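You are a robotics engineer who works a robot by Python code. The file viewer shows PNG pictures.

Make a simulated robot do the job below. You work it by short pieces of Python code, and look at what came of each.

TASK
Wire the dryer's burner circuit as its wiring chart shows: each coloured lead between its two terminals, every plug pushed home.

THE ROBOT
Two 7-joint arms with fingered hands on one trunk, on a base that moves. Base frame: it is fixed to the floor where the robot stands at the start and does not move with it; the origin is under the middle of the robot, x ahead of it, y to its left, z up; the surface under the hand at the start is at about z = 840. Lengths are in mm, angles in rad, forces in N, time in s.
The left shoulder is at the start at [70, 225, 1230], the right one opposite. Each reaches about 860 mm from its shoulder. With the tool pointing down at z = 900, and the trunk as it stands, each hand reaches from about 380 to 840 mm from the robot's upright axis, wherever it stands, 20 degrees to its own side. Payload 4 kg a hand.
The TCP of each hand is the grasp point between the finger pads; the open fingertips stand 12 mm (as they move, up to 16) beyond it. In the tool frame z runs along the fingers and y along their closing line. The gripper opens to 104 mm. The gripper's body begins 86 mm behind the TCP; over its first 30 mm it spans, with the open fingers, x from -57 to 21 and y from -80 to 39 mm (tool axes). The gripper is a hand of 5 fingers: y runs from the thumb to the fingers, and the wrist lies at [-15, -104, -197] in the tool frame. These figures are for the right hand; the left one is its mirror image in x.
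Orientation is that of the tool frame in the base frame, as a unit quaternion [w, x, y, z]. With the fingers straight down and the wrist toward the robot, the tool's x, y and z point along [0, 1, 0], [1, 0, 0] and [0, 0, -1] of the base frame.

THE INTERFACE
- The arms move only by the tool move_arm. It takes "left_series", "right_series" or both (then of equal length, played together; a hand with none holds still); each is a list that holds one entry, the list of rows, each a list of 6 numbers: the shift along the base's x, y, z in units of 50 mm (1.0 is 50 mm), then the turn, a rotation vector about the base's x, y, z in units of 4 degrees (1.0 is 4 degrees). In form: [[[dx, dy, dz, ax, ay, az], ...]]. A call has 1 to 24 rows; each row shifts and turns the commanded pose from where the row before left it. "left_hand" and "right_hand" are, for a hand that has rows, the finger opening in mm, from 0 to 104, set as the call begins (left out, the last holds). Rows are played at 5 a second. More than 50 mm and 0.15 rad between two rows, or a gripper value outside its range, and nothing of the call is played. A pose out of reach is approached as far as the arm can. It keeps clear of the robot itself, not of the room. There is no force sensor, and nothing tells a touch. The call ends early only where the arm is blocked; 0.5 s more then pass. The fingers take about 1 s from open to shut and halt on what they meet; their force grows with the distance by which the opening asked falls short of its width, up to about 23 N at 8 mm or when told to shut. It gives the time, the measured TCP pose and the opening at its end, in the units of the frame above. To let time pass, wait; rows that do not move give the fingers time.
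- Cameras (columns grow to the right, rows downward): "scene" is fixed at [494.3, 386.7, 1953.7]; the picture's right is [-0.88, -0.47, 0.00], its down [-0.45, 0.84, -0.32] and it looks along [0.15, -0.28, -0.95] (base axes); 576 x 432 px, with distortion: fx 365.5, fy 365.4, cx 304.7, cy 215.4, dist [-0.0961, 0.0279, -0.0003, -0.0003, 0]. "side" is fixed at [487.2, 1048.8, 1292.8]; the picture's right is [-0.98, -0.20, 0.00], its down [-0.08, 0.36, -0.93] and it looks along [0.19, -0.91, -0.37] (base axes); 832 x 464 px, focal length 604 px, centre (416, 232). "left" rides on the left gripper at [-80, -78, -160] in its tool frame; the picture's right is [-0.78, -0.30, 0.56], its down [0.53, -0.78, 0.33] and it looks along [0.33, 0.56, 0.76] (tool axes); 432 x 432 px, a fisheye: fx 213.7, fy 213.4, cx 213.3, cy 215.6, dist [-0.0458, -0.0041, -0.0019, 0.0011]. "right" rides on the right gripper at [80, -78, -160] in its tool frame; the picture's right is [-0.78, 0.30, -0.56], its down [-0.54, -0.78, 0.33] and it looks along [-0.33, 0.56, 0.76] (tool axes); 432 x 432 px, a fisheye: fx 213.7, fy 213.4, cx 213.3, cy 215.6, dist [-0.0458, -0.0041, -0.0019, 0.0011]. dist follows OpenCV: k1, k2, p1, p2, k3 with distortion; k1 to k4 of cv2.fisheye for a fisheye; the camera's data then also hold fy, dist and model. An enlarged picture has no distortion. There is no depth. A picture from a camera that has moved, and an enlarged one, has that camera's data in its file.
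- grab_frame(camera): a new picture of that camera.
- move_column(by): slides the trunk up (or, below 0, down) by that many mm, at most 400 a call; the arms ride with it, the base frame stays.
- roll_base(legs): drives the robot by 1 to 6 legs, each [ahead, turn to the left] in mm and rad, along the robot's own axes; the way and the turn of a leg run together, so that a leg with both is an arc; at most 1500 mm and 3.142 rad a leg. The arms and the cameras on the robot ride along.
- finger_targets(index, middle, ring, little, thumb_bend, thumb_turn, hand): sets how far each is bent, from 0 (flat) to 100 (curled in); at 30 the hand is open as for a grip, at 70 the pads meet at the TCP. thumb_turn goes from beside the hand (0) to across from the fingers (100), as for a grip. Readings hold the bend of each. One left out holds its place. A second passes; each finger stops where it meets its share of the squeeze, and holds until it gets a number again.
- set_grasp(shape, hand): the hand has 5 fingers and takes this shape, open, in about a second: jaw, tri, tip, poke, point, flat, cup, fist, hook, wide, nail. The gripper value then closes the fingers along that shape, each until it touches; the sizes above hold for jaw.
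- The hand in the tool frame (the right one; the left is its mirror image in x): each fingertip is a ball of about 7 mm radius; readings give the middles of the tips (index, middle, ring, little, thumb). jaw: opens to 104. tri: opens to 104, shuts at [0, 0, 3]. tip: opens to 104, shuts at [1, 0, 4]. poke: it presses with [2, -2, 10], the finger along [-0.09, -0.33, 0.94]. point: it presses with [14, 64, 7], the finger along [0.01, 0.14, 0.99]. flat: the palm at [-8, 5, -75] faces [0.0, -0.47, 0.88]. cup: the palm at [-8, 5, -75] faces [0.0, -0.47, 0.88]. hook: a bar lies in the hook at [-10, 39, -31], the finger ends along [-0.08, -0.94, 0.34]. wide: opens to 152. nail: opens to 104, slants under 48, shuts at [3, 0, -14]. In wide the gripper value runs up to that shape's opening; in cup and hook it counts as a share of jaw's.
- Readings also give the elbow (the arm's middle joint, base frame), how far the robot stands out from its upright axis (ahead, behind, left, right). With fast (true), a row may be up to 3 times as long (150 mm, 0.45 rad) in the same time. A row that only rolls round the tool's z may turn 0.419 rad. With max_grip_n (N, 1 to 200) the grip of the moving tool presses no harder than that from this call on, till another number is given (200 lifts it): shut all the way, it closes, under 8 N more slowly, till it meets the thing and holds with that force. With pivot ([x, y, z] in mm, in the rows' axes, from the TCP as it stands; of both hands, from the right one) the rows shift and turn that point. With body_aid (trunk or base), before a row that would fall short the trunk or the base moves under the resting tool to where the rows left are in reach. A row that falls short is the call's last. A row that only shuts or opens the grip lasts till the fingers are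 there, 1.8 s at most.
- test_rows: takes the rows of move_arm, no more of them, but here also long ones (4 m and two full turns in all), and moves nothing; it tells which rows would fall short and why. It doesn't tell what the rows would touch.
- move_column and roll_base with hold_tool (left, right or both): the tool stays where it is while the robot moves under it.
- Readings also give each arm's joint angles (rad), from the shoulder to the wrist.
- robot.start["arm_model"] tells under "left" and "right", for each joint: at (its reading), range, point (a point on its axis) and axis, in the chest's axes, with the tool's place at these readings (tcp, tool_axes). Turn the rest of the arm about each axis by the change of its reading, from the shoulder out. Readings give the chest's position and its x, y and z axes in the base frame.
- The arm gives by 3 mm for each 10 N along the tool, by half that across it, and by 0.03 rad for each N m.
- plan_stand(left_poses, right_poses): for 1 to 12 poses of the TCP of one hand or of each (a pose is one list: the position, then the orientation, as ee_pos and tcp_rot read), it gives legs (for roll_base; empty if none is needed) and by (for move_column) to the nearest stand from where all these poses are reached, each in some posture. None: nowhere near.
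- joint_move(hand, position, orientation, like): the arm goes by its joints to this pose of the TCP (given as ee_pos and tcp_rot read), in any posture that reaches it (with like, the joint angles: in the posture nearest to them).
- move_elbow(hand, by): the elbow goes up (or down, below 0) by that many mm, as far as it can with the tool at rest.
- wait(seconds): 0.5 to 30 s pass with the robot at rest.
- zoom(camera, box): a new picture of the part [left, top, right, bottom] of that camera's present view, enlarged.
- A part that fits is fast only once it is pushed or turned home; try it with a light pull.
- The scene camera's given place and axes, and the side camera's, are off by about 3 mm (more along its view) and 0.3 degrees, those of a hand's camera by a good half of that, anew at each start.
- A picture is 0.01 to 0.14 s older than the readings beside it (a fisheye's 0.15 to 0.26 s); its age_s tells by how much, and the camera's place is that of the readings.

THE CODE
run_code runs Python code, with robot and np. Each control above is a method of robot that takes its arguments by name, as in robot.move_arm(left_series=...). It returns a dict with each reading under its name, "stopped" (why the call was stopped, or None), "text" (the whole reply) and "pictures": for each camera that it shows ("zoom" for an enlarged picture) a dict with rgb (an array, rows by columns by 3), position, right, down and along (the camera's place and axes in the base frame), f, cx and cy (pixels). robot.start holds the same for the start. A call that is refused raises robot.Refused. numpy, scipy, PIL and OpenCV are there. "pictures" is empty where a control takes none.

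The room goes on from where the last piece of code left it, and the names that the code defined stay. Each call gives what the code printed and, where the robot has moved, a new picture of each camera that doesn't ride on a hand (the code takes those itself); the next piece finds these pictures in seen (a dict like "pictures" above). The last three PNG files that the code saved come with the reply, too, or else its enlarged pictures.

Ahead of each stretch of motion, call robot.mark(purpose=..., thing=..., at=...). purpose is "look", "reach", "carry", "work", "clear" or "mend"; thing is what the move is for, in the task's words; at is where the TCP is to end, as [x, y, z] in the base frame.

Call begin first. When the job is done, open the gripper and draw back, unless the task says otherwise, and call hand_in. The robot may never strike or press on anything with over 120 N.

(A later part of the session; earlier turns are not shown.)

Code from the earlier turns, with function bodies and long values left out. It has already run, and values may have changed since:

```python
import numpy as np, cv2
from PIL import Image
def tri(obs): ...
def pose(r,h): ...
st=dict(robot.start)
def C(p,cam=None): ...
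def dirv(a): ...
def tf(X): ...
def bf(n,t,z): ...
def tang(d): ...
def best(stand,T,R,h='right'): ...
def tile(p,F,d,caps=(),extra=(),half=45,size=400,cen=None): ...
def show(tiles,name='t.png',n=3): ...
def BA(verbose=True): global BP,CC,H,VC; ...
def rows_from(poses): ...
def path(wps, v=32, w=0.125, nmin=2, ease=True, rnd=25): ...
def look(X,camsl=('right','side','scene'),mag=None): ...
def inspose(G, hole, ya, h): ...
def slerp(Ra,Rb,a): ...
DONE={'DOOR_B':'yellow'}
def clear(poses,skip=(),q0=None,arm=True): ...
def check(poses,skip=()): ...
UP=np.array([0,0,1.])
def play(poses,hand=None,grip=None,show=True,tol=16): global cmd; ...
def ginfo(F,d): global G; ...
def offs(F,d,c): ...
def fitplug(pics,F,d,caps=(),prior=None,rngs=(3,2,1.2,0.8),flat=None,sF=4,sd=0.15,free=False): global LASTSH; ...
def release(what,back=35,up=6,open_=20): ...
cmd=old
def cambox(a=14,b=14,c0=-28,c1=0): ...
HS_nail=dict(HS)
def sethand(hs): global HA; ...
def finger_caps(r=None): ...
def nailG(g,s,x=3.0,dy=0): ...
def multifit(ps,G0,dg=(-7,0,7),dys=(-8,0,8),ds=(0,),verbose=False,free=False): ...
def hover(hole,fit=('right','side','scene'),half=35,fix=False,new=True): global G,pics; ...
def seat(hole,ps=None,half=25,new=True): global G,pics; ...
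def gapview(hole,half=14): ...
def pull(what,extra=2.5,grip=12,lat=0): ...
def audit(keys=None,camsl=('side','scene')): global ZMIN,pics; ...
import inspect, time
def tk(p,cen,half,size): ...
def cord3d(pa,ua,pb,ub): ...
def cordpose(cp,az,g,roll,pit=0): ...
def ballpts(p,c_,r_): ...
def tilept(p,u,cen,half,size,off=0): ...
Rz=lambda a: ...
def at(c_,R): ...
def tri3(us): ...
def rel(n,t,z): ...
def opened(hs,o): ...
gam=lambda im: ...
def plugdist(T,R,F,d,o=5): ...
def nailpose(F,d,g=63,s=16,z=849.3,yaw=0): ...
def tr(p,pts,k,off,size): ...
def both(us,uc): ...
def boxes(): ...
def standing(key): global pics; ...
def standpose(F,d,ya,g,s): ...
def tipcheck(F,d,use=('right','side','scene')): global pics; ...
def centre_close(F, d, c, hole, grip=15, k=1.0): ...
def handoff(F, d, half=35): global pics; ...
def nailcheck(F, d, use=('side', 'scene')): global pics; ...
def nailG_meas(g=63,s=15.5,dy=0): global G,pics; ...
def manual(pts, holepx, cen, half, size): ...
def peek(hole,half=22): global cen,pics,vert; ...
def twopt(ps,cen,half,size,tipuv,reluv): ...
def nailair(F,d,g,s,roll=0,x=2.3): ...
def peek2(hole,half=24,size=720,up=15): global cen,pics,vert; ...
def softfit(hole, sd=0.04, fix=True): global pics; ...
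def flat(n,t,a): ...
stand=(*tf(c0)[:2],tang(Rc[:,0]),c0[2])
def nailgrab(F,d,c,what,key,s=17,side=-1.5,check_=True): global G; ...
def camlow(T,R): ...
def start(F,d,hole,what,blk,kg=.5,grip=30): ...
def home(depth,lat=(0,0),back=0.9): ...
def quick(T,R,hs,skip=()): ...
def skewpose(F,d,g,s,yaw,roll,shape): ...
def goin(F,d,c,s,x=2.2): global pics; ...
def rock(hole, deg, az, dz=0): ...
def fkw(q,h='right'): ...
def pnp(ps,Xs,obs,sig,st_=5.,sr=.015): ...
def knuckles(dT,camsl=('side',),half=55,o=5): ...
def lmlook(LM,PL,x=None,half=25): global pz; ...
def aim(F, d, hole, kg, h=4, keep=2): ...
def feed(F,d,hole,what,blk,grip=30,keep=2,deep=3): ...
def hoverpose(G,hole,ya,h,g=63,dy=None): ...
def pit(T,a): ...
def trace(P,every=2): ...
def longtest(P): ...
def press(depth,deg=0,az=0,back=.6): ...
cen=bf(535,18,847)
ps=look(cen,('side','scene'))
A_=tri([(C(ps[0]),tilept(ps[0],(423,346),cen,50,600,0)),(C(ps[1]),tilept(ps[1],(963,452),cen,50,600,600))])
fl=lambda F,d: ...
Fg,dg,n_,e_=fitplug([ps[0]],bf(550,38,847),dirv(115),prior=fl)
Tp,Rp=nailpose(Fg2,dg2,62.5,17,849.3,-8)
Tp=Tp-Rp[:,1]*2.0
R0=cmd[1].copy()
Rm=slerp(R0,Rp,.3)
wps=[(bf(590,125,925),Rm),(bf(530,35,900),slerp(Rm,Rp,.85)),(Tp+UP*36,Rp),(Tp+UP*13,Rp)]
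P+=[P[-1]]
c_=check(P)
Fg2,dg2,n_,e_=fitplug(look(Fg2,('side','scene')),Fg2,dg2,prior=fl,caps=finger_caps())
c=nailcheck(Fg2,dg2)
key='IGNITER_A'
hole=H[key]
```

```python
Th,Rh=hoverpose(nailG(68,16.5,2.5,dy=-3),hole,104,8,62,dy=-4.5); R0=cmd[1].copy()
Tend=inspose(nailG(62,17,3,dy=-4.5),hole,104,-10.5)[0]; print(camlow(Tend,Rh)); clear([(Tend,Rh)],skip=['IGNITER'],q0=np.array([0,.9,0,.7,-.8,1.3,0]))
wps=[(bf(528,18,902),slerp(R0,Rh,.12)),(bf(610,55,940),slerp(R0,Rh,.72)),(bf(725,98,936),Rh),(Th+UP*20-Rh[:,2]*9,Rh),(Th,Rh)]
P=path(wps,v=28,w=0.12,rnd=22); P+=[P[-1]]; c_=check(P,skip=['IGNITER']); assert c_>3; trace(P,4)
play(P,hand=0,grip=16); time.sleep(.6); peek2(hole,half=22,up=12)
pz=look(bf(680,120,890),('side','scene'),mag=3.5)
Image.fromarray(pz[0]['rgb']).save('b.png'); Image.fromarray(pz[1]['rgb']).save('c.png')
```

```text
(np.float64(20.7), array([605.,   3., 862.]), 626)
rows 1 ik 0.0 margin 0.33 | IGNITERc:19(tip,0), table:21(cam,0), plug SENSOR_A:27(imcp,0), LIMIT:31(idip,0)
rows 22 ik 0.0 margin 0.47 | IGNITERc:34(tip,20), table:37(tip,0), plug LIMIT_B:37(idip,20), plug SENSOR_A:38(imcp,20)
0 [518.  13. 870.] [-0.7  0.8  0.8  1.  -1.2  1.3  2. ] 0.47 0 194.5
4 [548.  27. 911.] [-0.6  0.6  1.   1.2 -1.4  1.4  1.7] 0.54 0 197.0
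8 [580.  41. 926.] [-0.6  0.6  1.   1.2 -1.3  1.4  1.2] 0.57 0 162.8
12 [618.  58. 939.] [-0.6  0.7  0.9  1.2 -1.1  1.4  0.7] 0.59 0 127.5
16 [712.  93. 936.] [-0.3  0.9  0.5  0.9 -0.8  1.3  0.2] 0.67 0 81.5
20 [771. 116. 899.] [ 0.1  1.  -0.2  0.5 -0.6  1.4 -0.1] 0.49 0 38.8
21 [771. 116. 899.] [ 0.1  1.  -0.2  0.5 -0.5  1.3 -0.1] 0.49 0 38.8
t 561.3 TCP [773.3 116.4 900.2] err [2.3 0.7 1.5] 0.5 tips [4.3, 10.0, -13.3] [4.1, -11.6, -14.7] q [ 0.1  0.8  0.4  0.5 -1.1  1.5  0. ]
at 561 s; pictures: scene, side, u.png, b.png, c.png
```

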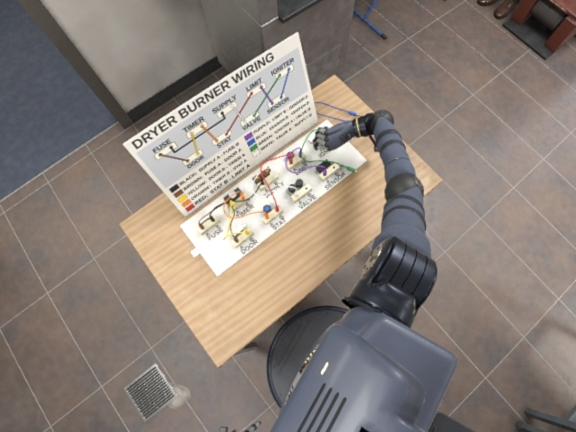

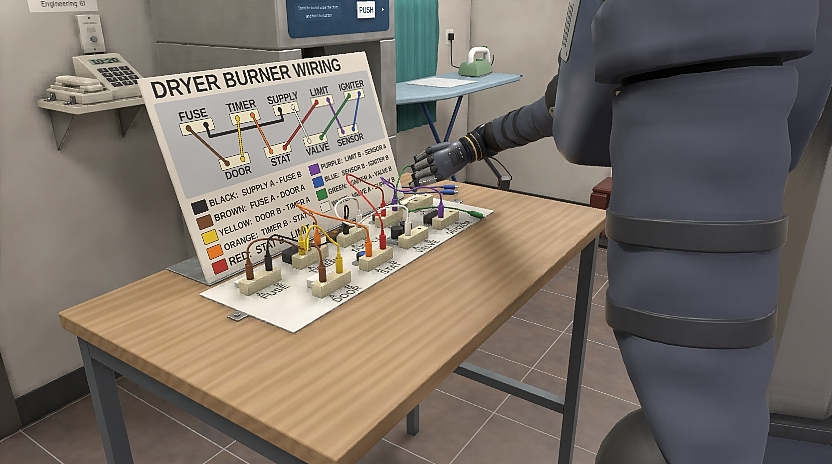

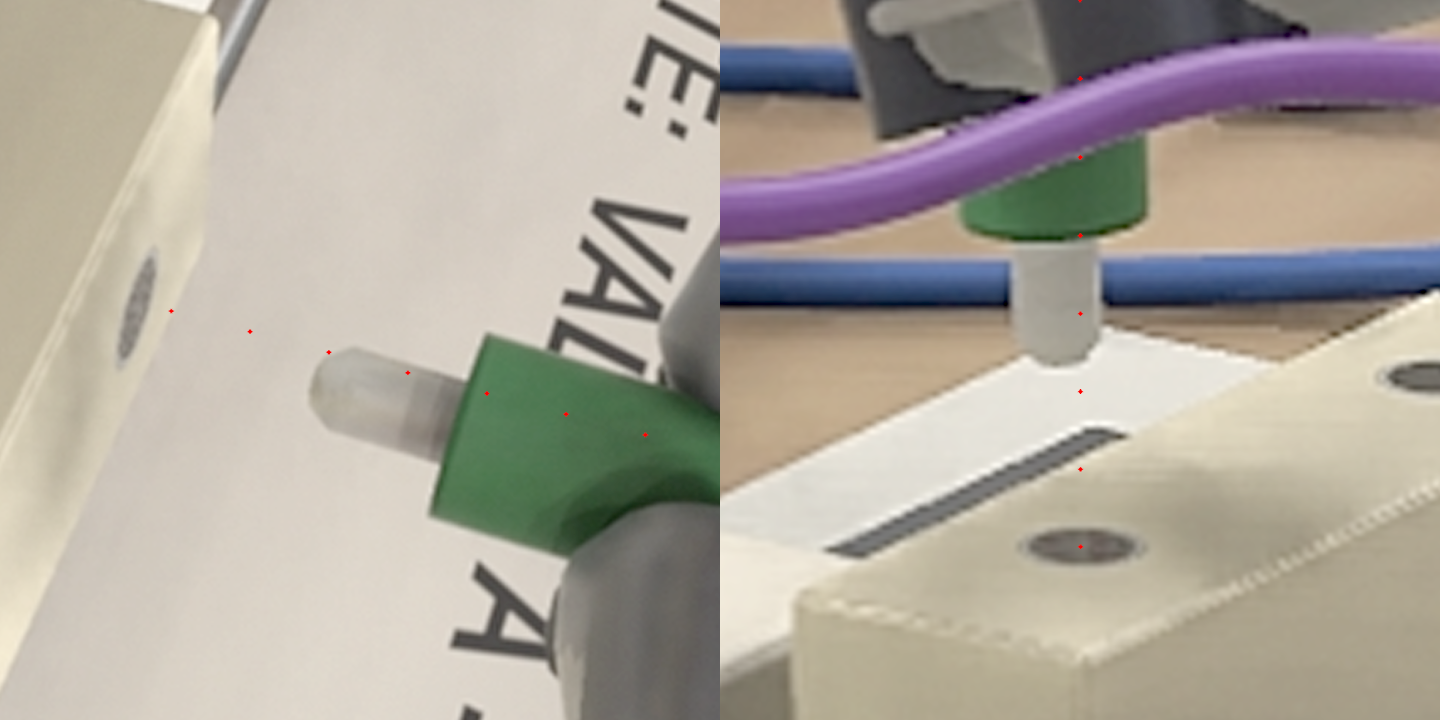

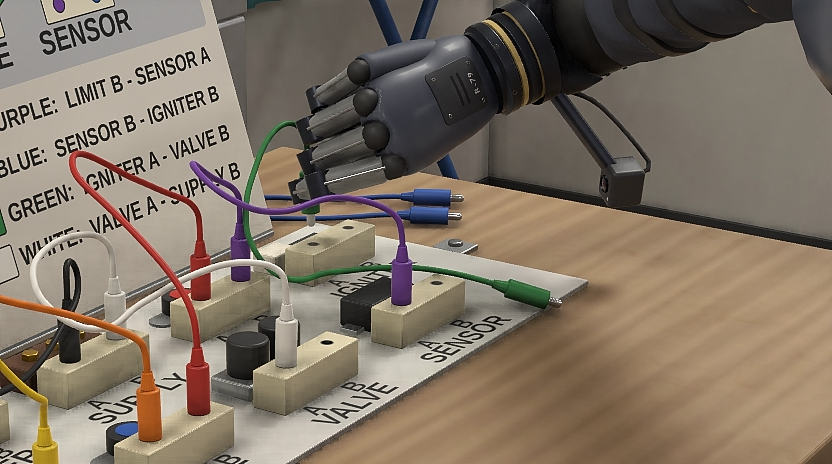

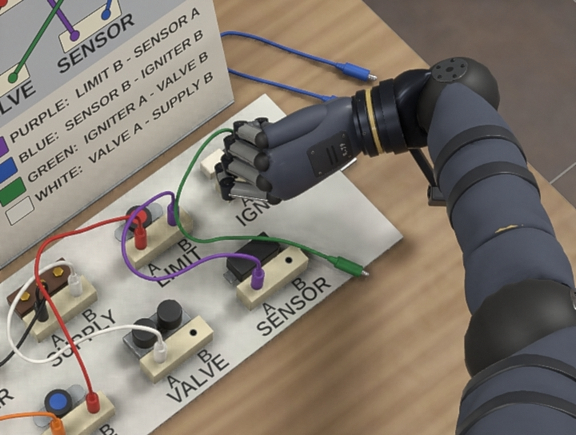

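```python
F,d,sh=manual([[(-10,(312,383)),(0,(460,425)),(8,(590,463))],[(-10,(1059,365)),(0,(1054,216))]],(137,307),cen,22,720); print(sh); ginfo(F,d)
Ta,Ra=aim(F,d,hole,.15,h=3.0,keep=2.5); print(camlow(Ta-UP*14,Ra))
P=path([(Ta,Ra)],v=4,w=0.05,ease=False)+[(Ta,Ra)]*2; check(P,skip=['IGNITER']); play(P); time.sleep(.6); peek2(hole,half=20,up=10)
```

```text
tip-hole [ 2.  -0.6 11.1] tilt [ 1.9 -0.2] res [-0.4 -0.1  0.2  0.  -0.1 -0.1 -0.   0.1 -0.  -0.4 -0.   0. ]
[-2.07 -0.22]
gamma 63.3 dy -4.0 s 14.7 outward 0.8 tip dist 21.6
(np.float64(15.9), array([607.,   4., 857.]), 627)
rows 5 ik 0.0 margin 0.44 | IGNITERc:28(tip,2), table:30(cam,2), plug SENSOR_A:32(imcp,2), LIMIT:37(idip,2)
t 562.3 TCP [770.  115.8 891.6] err [ 1.  -0.5  1. ] 0.1 tips [4.3, 10.0, -13.3] [4.1, -11.6, -14.7] q [ 0.2  0.8  0.4  0.5 -1.1  1.5 -0. ]
at 562 s; pictures: scene, side, u.png
```

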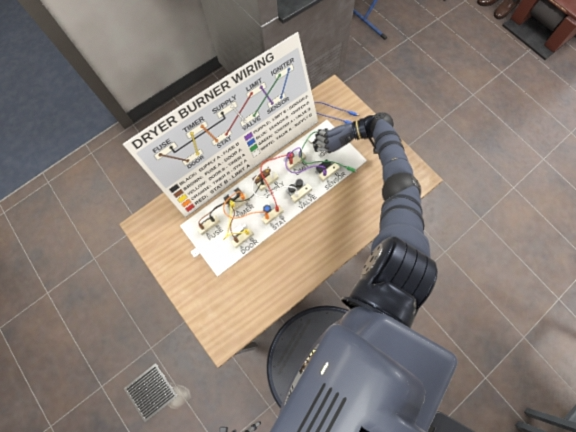

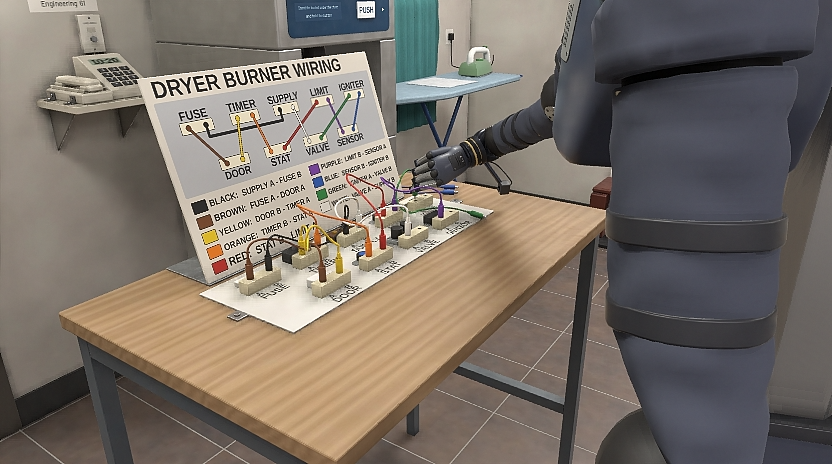

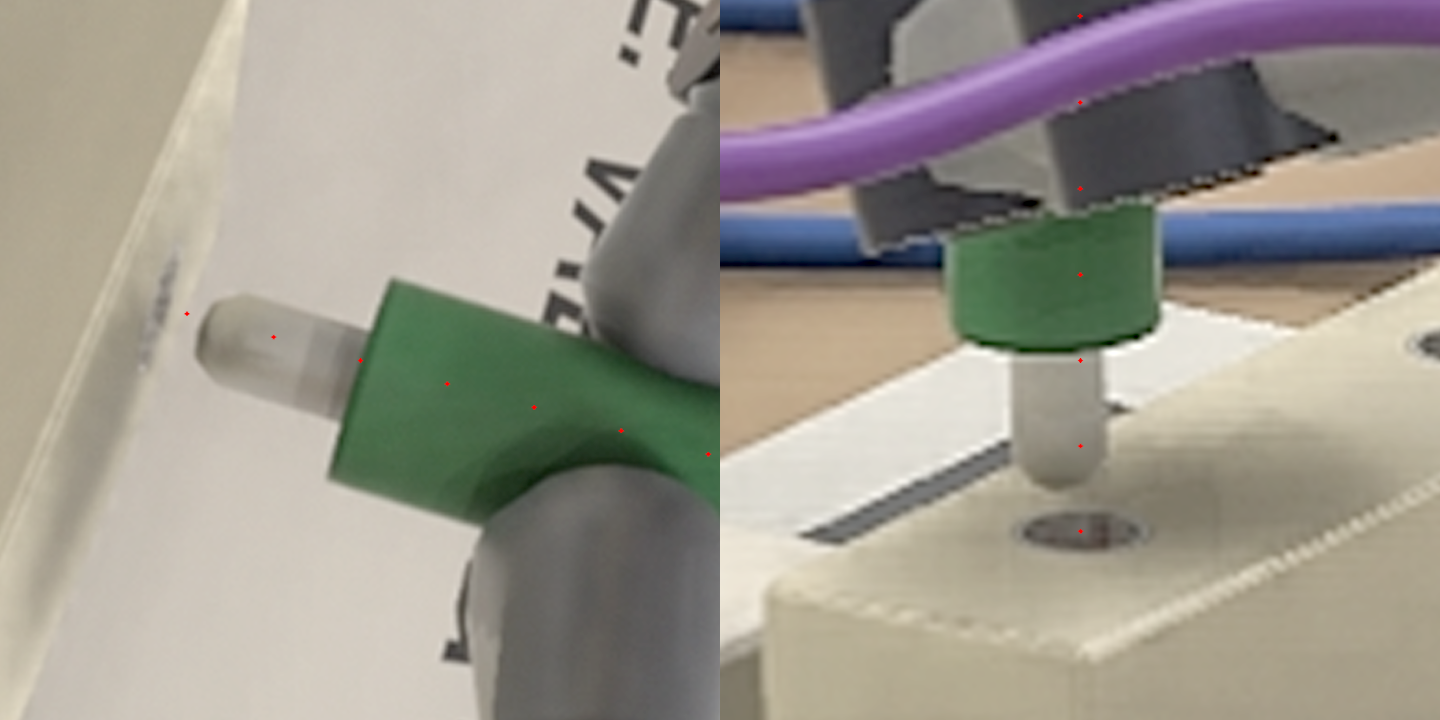

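```python
F,d,sh=manual([[(-10,(198,331)),(0,(361,379)),(8,(505,422))],[(-10,(1061,488)),(0,(1056,322)),(5,(1053,238))]],(160,313),cen,20,720)
feed(F,d,hole,'green plug into IGNITER A','IGNITER',grip=16,deep=1.5)
```

```text
tip-hole [1.1 0.3 2. ] tilt [1.8 0.2] res [-0.2  0.   0.3  0.1 -0.  -0.1  0.   0.3 -0.  -0.   0.  -0.1 -0.1  0. ]
rows 9 ik 0.0 margin 0.36 | IGNITERc:21(tip,7), table:22(cam,7), plug SENSOR_A:27(imcp,7), LIMIT:32(idip,7)
lat [-0.8 -0.2  0. ] camera (np.float64(16.4), array([605.,   3., 857.]), 625)
t 564.5 TCP [769.  115.7 885.5] err [ 2.  -0.1  3.4] 0.1 tips [3.2, 8.2, -13.0] [1.9, -11.8, -14.9] q [ 0.2  0.8  0.4  0.4 -1.2  1.5 -0.1]
at 565 s; pictures: scene, side, t.png
```

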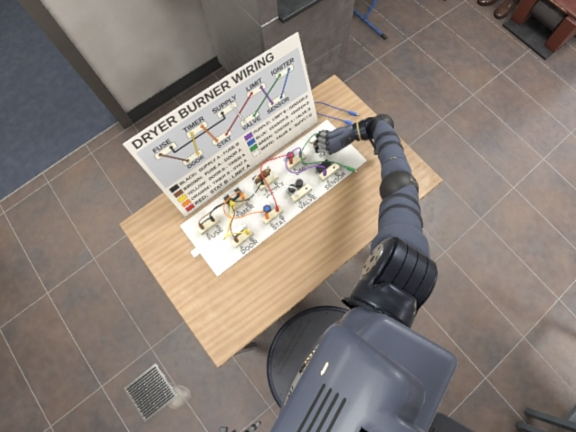

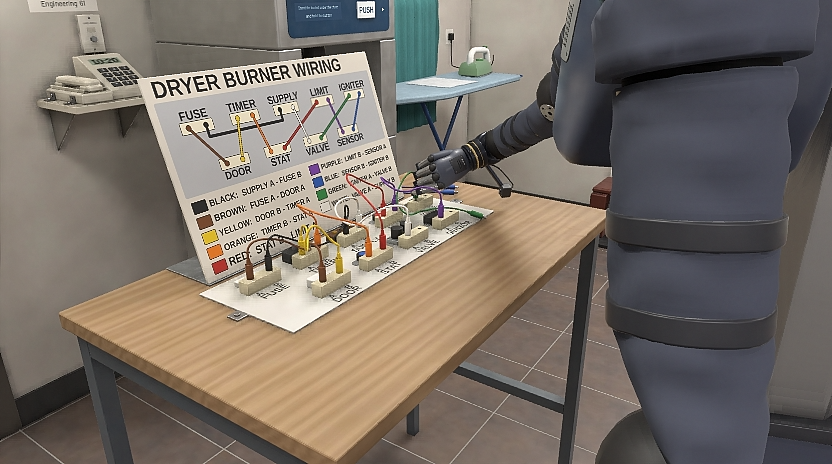

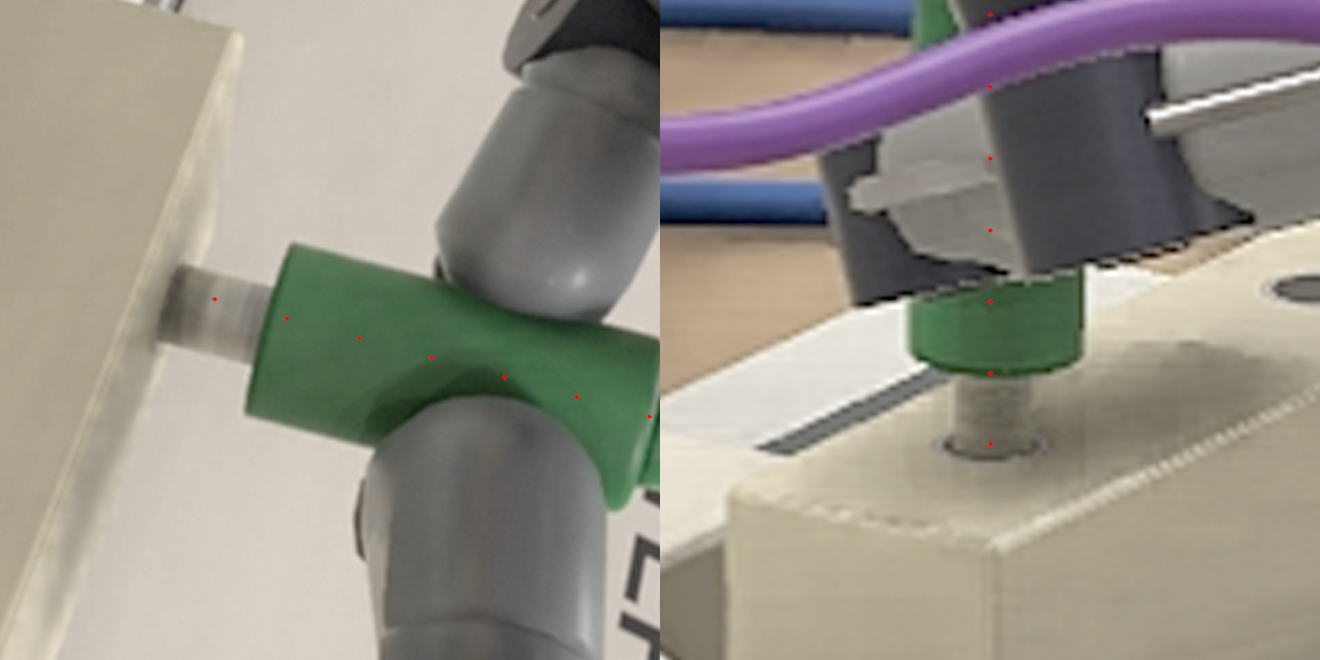

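```python
Ra=cmd[1]; T1=cmd[0]+dirv(-76)*.6+dirv(194)*.2; P=[(T1-UP*10*a,Ra) for a in(0,.16,.38,.6,.81,1,1,1)]; check(P,skip=['IGNITER'])
play(P,hand=0,grip=30); time.sleep(.6); peek(hole)
```

```text
rows 8 ik 0.7 margin 0.09 | table:12(cam,5), IGNITERc:14(tip,5), plug SENSOR_A:25(imcp,5), SENSORc:27(ipip,5)
t 566.2 TCP [770.2 113.7 879. ] err [ 3.2 -1.5  6.9] 0.3 tips [4.1, 8.9, -12.2] [0.7, -11.6, -16.5] q [ 0.3  0.8  0.3  0.2 -1.2  1.5 -0.2]
at 566 s; pictures: scene, side, t.png
```

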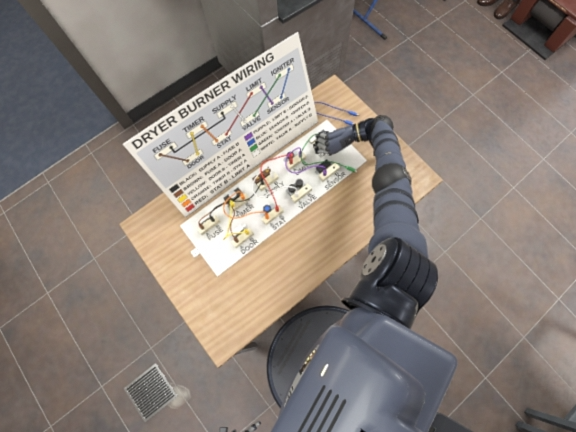

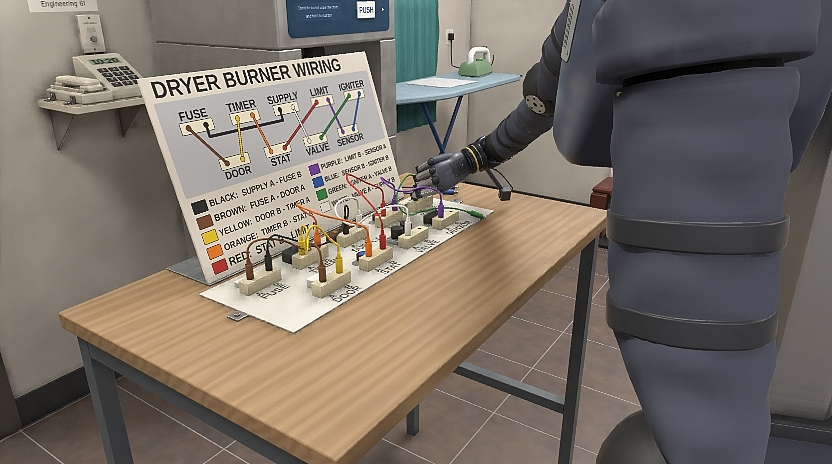

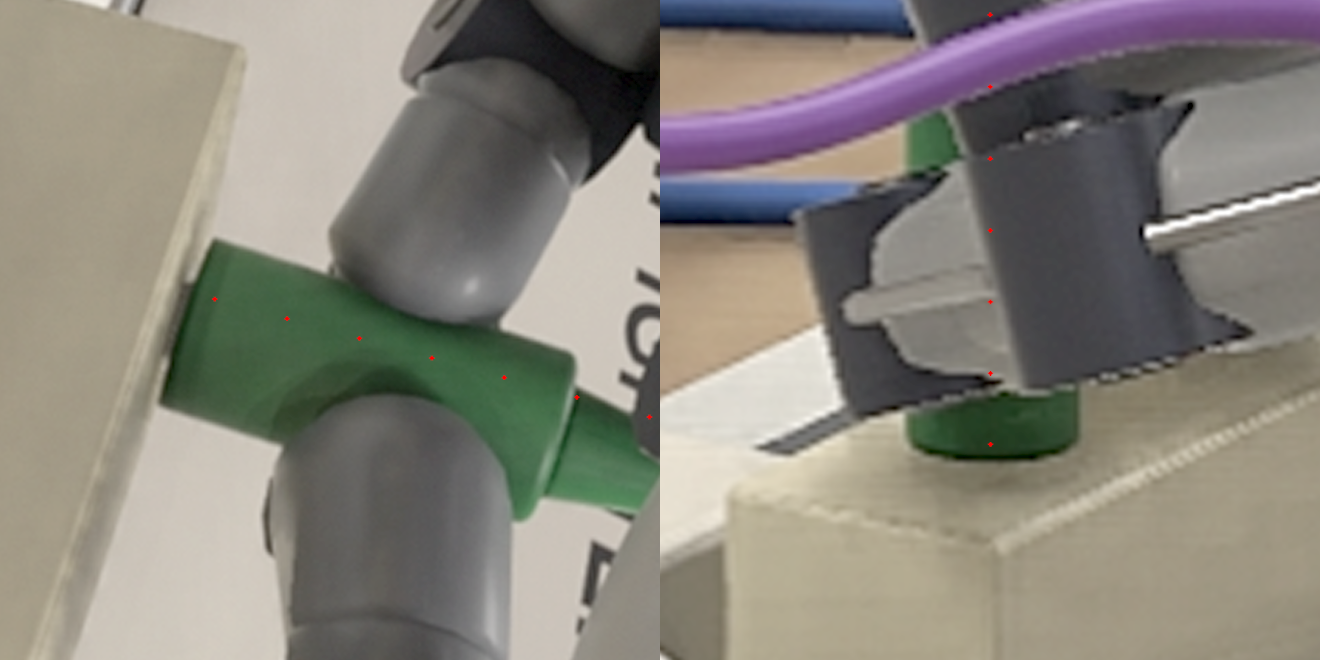

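```python
Tn,Rn=rock(hole,2.0,125,dz=0); dRz=Rz(-1.5); Tm=pose(st,'right')[0]; Tn=Tn+(dRz@(Tm-hole)+hole-Tm); Rn=dRz@Rn
P=[((cmd[0]+Tn)/2-UP*.3,slerp(cmd[1],Rn,.5)),(Tn-UP*1.1,Rn),(Tn-UP*2.2,Rn),(Tn-UP*2.2,Rn),(Tn-UP*2.2,Rn)]; check(P,skip=['IGNITER']); play(P); time.sleep(.6); peek(hole)
```

```text
rows 5 ik 0.0 margin 0.23 | table:10(cam,2), IGNITERc:14(tip,2), plug SENSOR_A:22(imcp,2), SENSORc:25(ipip,2)
t 567.4 TCP [769.  114.4 876.5] err [ 2.2 -0.8  6.4] 0.2 tips [2.5, 9.1, -13.2] [0.7, -11.6, -16.5] q [ 0.2  0.8  0.4  0.4 -1.1  1.4 -0.1]
at 567 s; pictures: scene, side, t.png
```

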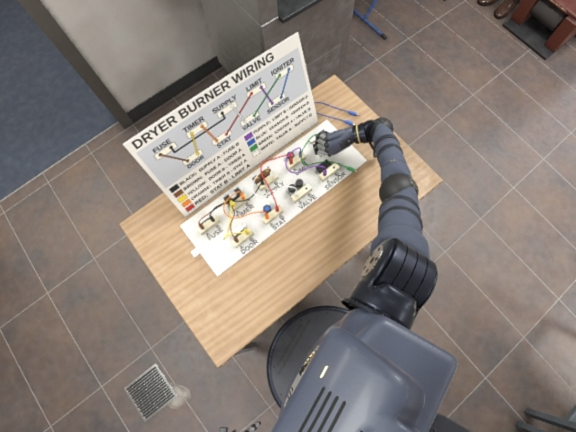

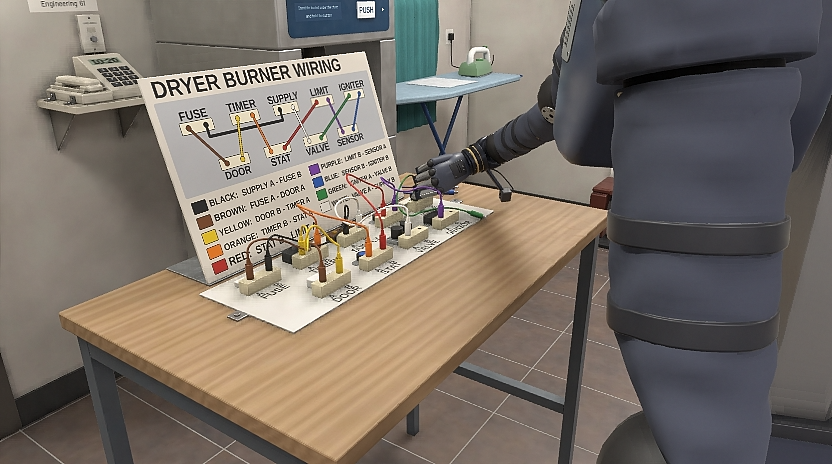

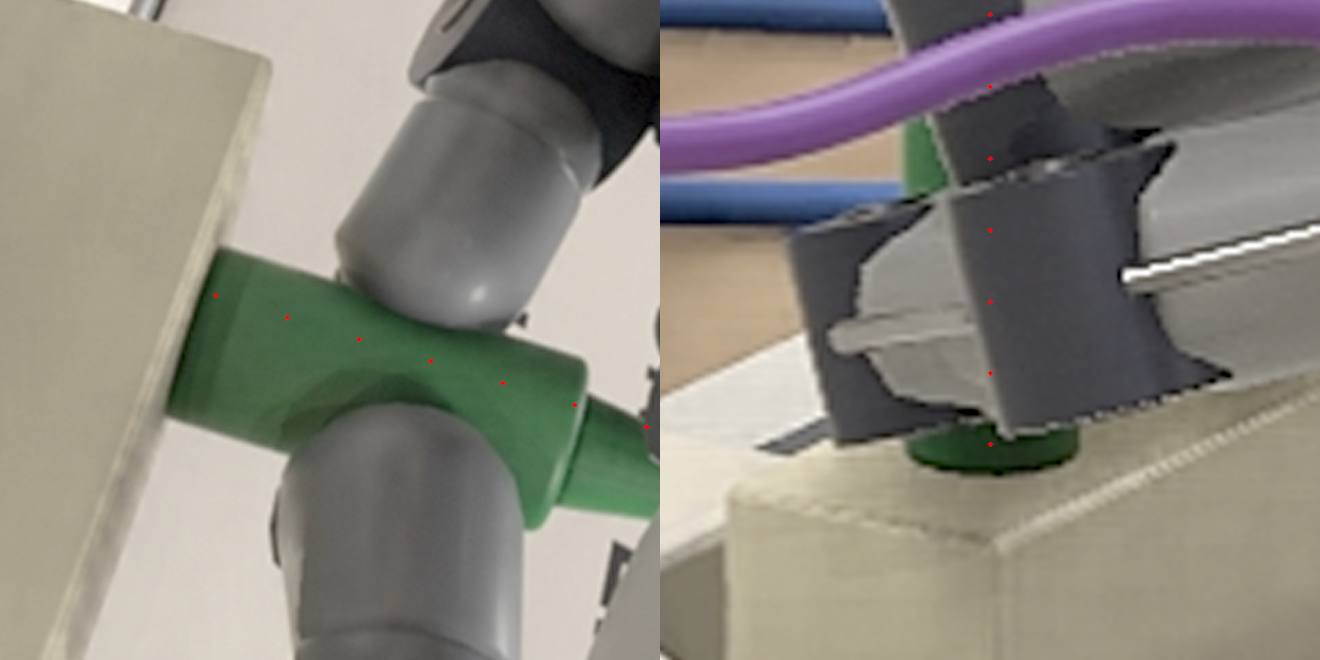

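```python
T1=cmd[0]-UP*.8; play([(T1,cmd[1])]*2)
pull('green plug in IGNITER A',extra=-0.9,grip=14); peek(hole)
pz=look(bf(690,130,890),('side','scene'),mag=3.5)
Image.fromarray(pz[0]['rgb']).save('b.png'); Image.fromarray(pz[1]['rgb']).save('c.png')
```

```text
t 567.9 TCP [769.  114.5 876.4] err [ 2.1 -0.7  7.1] 0.2 tips [2.5, 9.1, -13.2] [0.7, -11.6, -16.5] q [ 0.2  0.8  0.4  0.4 -1.1  1.4 -0.1]
t 569.0 TCP [769.2 114.5 877.7] err [ 2.4 -0.8  1.4] 0.2 tips [2.5, 9.1, -13.2] [2.0, -11.5, -14.8] q [ 0.1  0.8  0.4  0.5 -1.1  1.4 -0.1]
at 569 s; pictures: scene, side, t.png, b.png, c.png
```

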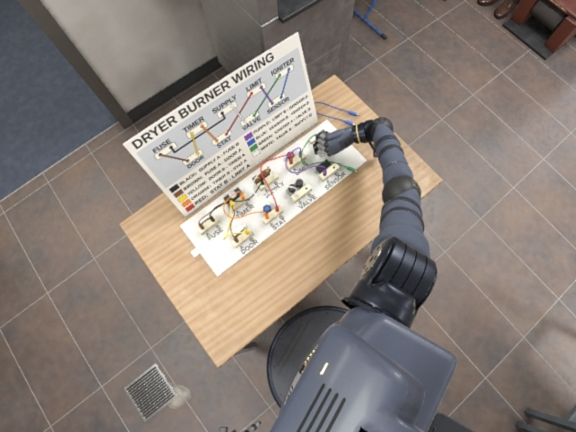

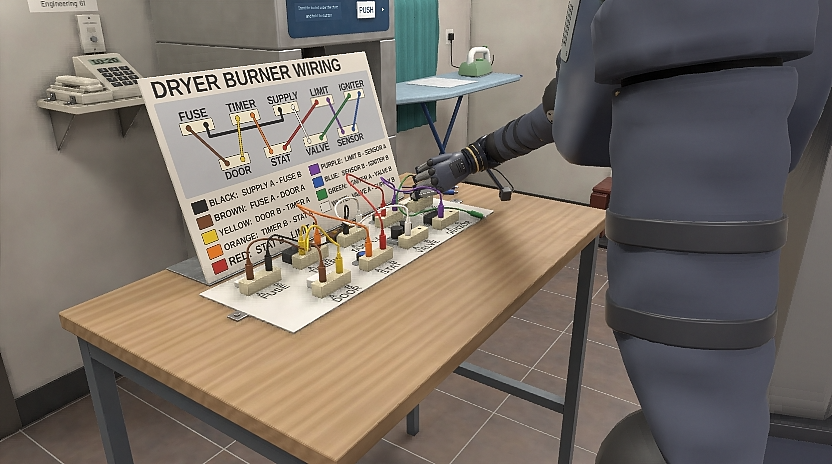

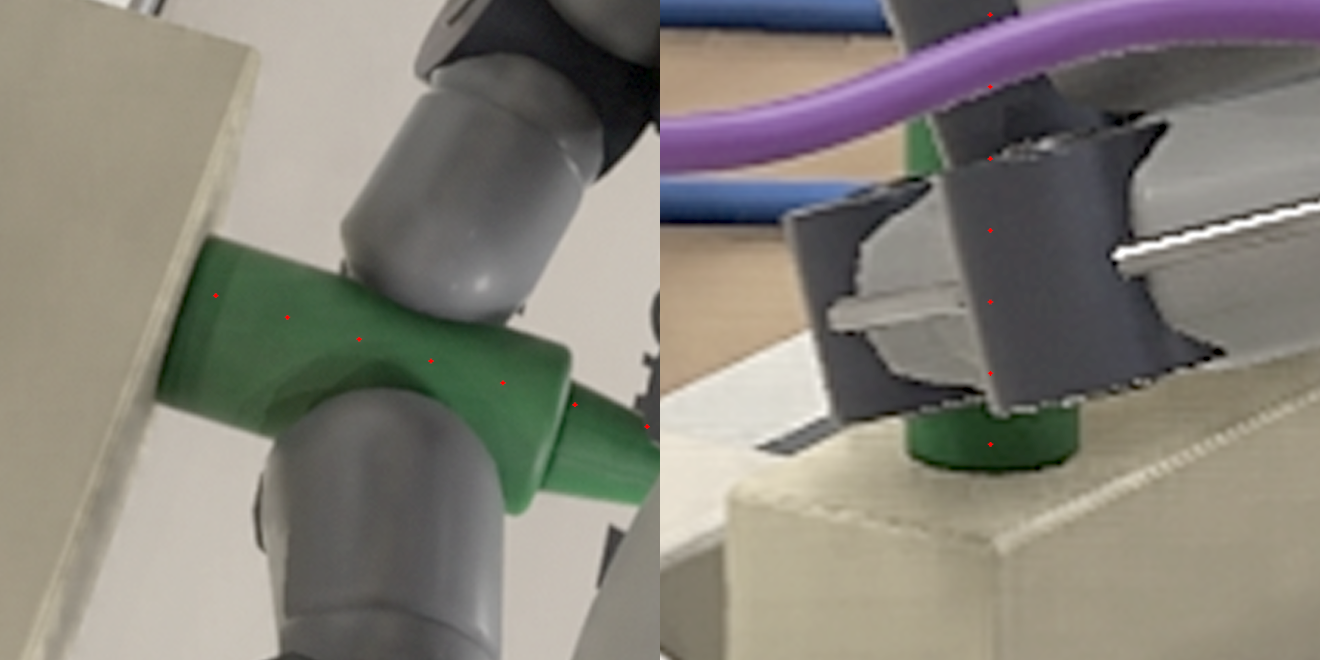

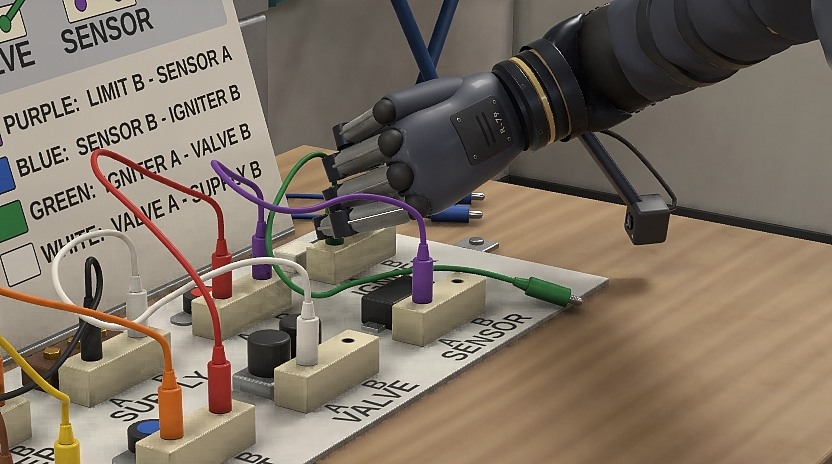

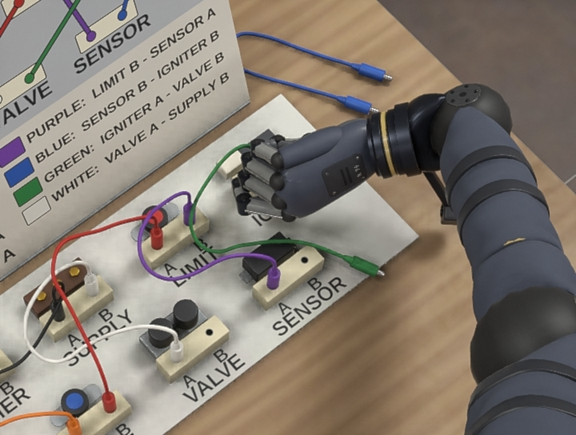

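```python
DONE['IGNITER_A']=1
Tr=release('green plug in IGNITER A',back=34,up=16,open_=19)
P=path([(cmd[0]-cmd[1][:,2]*12+UP*3,cmd[1]),(Tr-dirv(90)*3,cmd[1])],v=16,rnd=8); check(P,skip=['IGNITER','plug IGNITER_A']); play(P); time.sleep(.6)
cen=bf(618,88,856); ps=look(cen,('side','scene')); show([tile(p,None,None,half=40,size=600,cen=cen) for p in ps],'b.png')
audit(['IGNITER_A','LIMIT_B','SENSOR_A'])
```

```text
t 569.9 TCP [770.8 112.9 879.5] err [ 2.5 -1.9  1.8] 0.4 tips [2.9, 15.0, -13.9] [2.1, -17.3, -15.3] q [ 0.1  0.8  0.4  0.5 -1.1  1.4 -0.1]
rows 5 ik 0.0 margin 0.51 | table:21(cam,0), plug SENSOR_A:23(imcp,0), IGNITERc:24(tip,0), SENSORc:32(ipip,0)
t 571.2 TCP [740.6 102.6 910.4] err [ 1.7 -1.9  1.3] 0.3 tips [2.5, 17.2, -14.1] [2.5, -16.7, -15.4] q [-0.1  0.8  0.5  0.8 -1.1  1.4  0.1]
IGNITER_A front-hole [ 0.11 -0.25 -0.21] tilt(n,t) [-0.5  0.1] sh [0. 0.] scores [(68, -0.2), (67, -0.2)]
LIMIT_B front-hole [ 0.05 -0.04 -0.06] tilt(n,t) [-0.7 -0.4] sh [0. 0.] scores [(65, -0.1), (64, -0.0)]
SENSOR_A front-hole [ 0.15 -0.33 -0.15] tilt(n,t) [-1.4  1.4] sh [0. 0.] scores [(82, -0.1), (81, -0.1)]
at 571 s; pictures: scene, side, b.png, t.png
```

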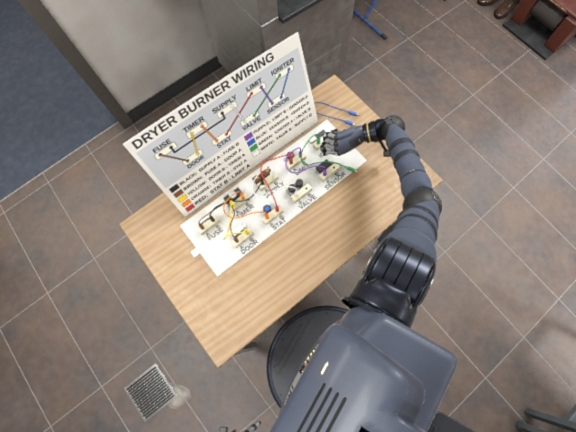

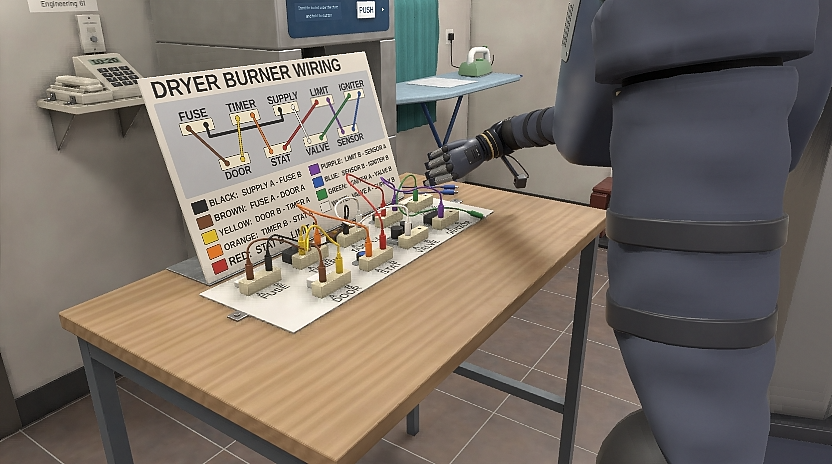

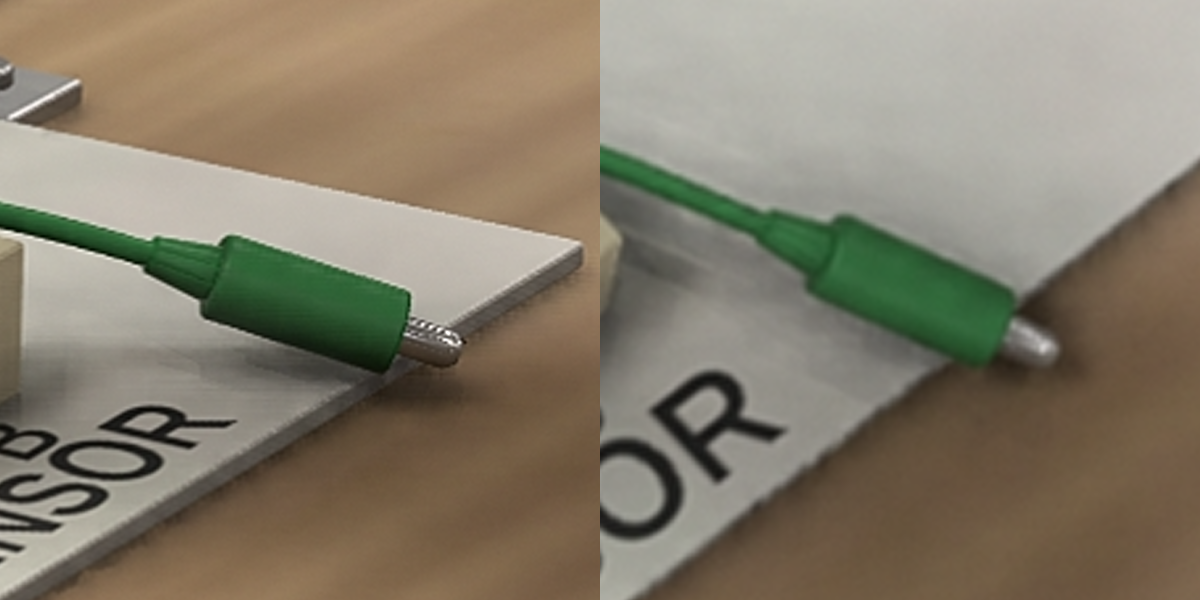

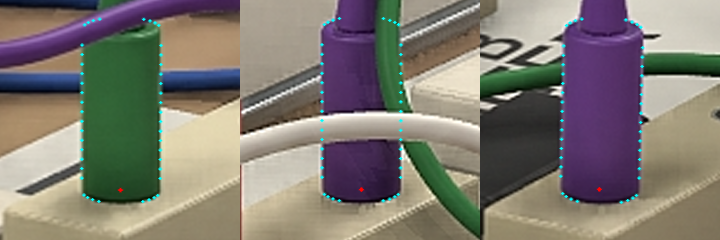

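```python
Fs,ds=twopt(ps,cen,40,600,[(461,350),(1059,354)],[(150,255),(762,226)])
show([tile(p,Fs,ds,half=40,size=500,cen=cen) for p in ps],'b.png')
search(Fs,ds,gs=(62,65,68),yaws=(-12,-8,-4,0),rolls=(-3,0,3,6))
for o in best(stand,*skewpose(Fs,ds,65,17,-8,0,'nail')): print(o[0],round(o[1],2),np.round(o[2],2),o[3].round())
```

```text
plug [608.6  78.8 850.6] -145.8 -18.6 [63, 61] 0.08
(2.0, 62, 18.5, 0, -3, 'SENSOR', 'rdip', 125)
(1.9, 62, 17, 0, -3, 'SENSOR', 'rdip', 125)
(1.5, 62, 17, 0, 0, 'SENSOR', 'rdip', 124)
(1.5, 62, 18.5, 0, 0, 'SENSOR', 'rpip-rdip', 124)
(3.8, 65, 17, 0, -3, 'SENSOR', 'rdip', 125)
(3.8, 65, 18.5, 0, -3, 'SENSOR', 'rdip', 125)
(3.4, 65, 17, 0, 0, 'SENSOR', 'rdip', 124)
(3.3, 65, 18.5, 0, 0, 'SENSOR', 'rpip-rdip', 124)
(5.6, 68, 17, 0, -3, 'SENSOR', 'rdip', 125)
(5.6, 68, 18.5, 0, -3, 'SENSOR', 'rdip', 125)
(5.2, 68, 17, 0, 0, 'SENSOR', 'rdip', 124)
(5.1, 68, 18.5, 0, 0, 'SENSOR', 'rpip-rdip', 124)
True 0.39 [ 0.51  1.09 -0.98  0.52  2.06 -1.62 -2.49] [ 470.  124. 1197.]
False 0.0 [ 0.53  0.96 -0.51  0.55 -1.56  1.7  -3.  ] [ 484.  150. 1176.]
True 0.28 [ 0.38  1.01 -0.46  0.52  1.66 -1.72 -2.46] [ 459.  131. 1174.]
False 0.0 [-1.15  2.05  0.01  0.9   0.17  1.34  0.29] [ 525.  135. 1382.]
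False 0.0 [-1.15  1.93  0.3   0.92  2.86 -1.29 -2.7 ] [ 503.  112. 1370.]
at 571 s; pictures: b.png
```

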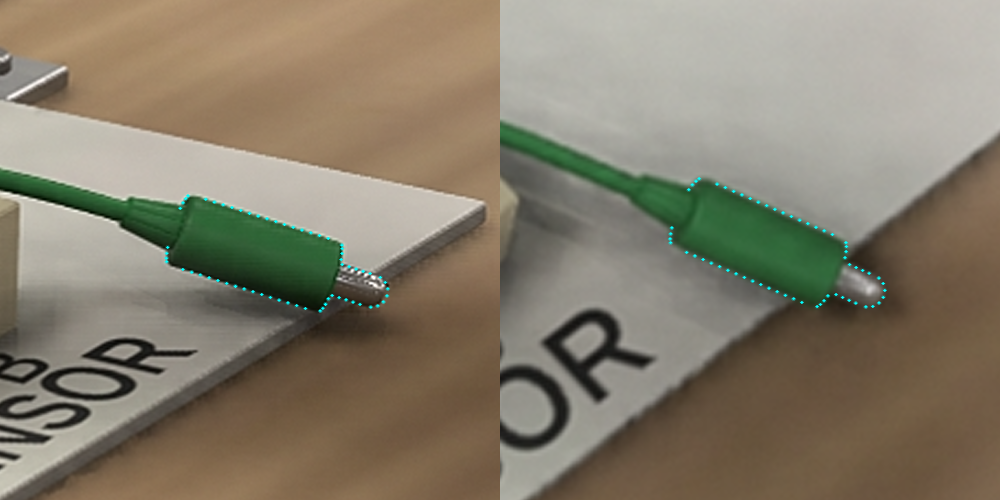

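```python
R0=cmd[1].copy()
for g,s,yaw,roll in ((66,17.5,0,-2),(66,17.5,-6,0),(68,17.5,-6,2),(68,17.5,-10,3)):
    Tp,Rp=skewpose(Fs,ds,g,s,yaw,roll,'nail'); print(g,s,yaw,roll,quick(Tp,Rp,opened(HS_nail,5)))
    wps=[(bf(685,88,922),slerp(R0,Rp,.25)),(bf(622,82,900),slerp(R0,Rp,.9)),(Tp+UP*26,Rp),(Tp+UP*13,Rp),(Tp-UP*2,Rp)]
    P=path(wps,v=26,w=0.13,rnd=18); clear(P); trace(P,30); print(robot.test_rows(right_series=[rows_from(P)[:24]])['text'][:160])
```

```text
66 17.5 0 -2 (np.float64(4.2516213446967885), 'SENSOR', 'rdip')
rows 13 ik 0.0 margin 0.44 | SENSOR:2(rdip,12), table:10(tip,12), plug SENSOR_A:17(lmcp,12), SENSORc:19(ldip,12)
0 [727. 101. 912.] [-0.2  0.9  0.4  0.9 -0.9  1.3  0.1] 0.68 0 63.6
12 [622.  89. 842.] [ 0.7  1.1 -1.4  0.5 -0.9  1.6  0.5] 0.44 0 148.3
every row is in reach
right fingertips at the last pose, as now bent (base frame): [[606.0, -140.0, 858.0], [624.0, -158.0, 890.0], [642.0, -158.0, 896.0], [654
66 17.5 -6 0 (np.float64(2.8655727830229516), 'SENSOR', 'rpip-rdip')
rows 13 ik 0.0 margin 0.46 | SENSOR:3(rdip,12), table:10(tip,12), plug SENSOR_A:18(lmcp,12), SENSORc:18(ldip,12)
0 [727. 101. 912.] [-0.2  0.9  0.4  0.9 -0.9  1.3  0.1] 0.68 0 63.5
12 [622.  89. 842.] [ 0.6  1.1 -1.3  0.5 -0.8  1.5  0.6] 0.46 0 152.4
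every row is in reach
right fingertips at the last pose, as now bent (base frame): [[608.0, -140.0, 858.0], [624.0, -159.0, 890.0], [642.0, -161.0, 896.0], [654
68 17.5 -6 2 (np.float64(3.75627539160536), 'SENSOR', 'rpip-rdip')
rows 13 ik 0.0 margin 0.53 | SENSOR:4(rdip,12), table:11(idip,12), plug SENSOR_A:19(lmcp,12), SENSORc:20(ldip,12)
0 [727. 101. 912.] [-0.2  0.9  0.4  0.9 -0.9  1.3  0.1] 0.68 0 63.3
12 [623.  89. 842.] [ 0.6  1.2 -1.3  0.7 -0.9  1.5  0.6] 0.55 0 152.8
every row is in reach
right fingertips at the last pose, as now bent (base frame): [[608.0, -140.0, 858.0], [623.0, -158.0, 891.0], [641.0, -161.0, 898.0], [652
68 17.5 -10 3 (np.float64(3.189453016488967), 'SENSOR', 'rpip-rdip')
rows 12 ik 0.0 margin 0.54 | SENSOR:3(rpip,11), table:11(tip,11), SENSORc:19(lpip,11), plug SENSOR_A:21(lmcp,11)
0 [726. 101. 912.] [-0.2  0.9  0.4  0.9 -0.9  1.3  0.1] 0.69 0 64.5
11 [623.  89. 842.] [ 0.5  1.2 -1.2  0.7 -0.8  1.5  0.7] 0.56 0 152.1
every row is in reach
right fingertips at the last pose, as now bent (base frame): [[609.0, -139.0, 857.0], [623.0, -159.0, 891.0], [640.0, -163.0, 898.0], [652
at 571 s; pictures: scene, side
```

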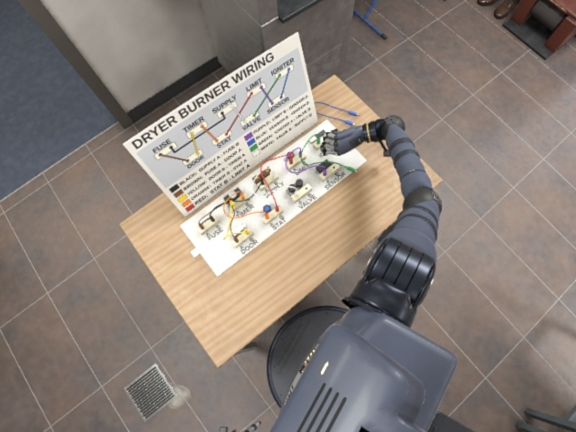

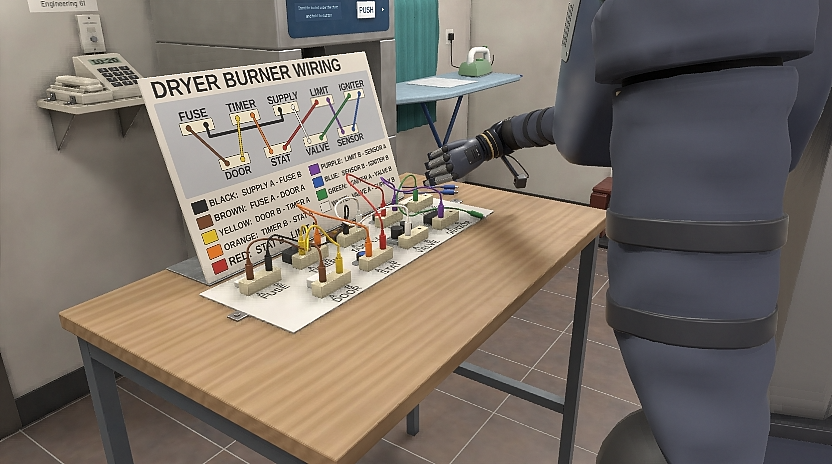

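```python
Tp,Rp=skewpose(Fs,ds,67,17.5,-4,0,'nail'); print(quick(Tp,Rp,opened(HS_nail,5)))
wps=[(bf(685,86,922),slerp(R0,Rp,.25)),(bf(620,82,900),slerp(R0,Rp,.9)),(Tp+UP*26,Rp),(Tp+UP*13,Rp)]
P=path(wps,v=26,w=0.13,rnd=18); P+=[P[-1]]; c_=check(P); assert c_>3
robot.mark(purpose='reach',thing='second green plug',at=list(Tp))
play(P,hand=20); time.sleep(.6)
c=nailcheck(Fs,ds); offs(Fs,ds,c)
```

```text
(np.float64(3.7942036085137207), 'SENSOR', 'rpip-rdip')
rows 13 ik 0.0 margin 0.48 | SENSOR:17(rpip,11), plug SENSOR_A:20(lpip,11), table:25(tip,11), SENSORc:33(ldip,11)
t 574.2 TCP [623.7  91.1 857.1] err [1.1 2.  0.3] 0.4 tips [2.5, 17.2, -14.1] [2.5, -16.7, -15.4] q [ 0.3  1.  -0.3  0.7 -1.6  1.8  0.7]
tip shift [-0.2 -5.3  2.1] [-0.5 -0.8] edges 13
outward 17.5 y 2.6 s 21.7
at 574 s; pictures: scene, side, t.png
```

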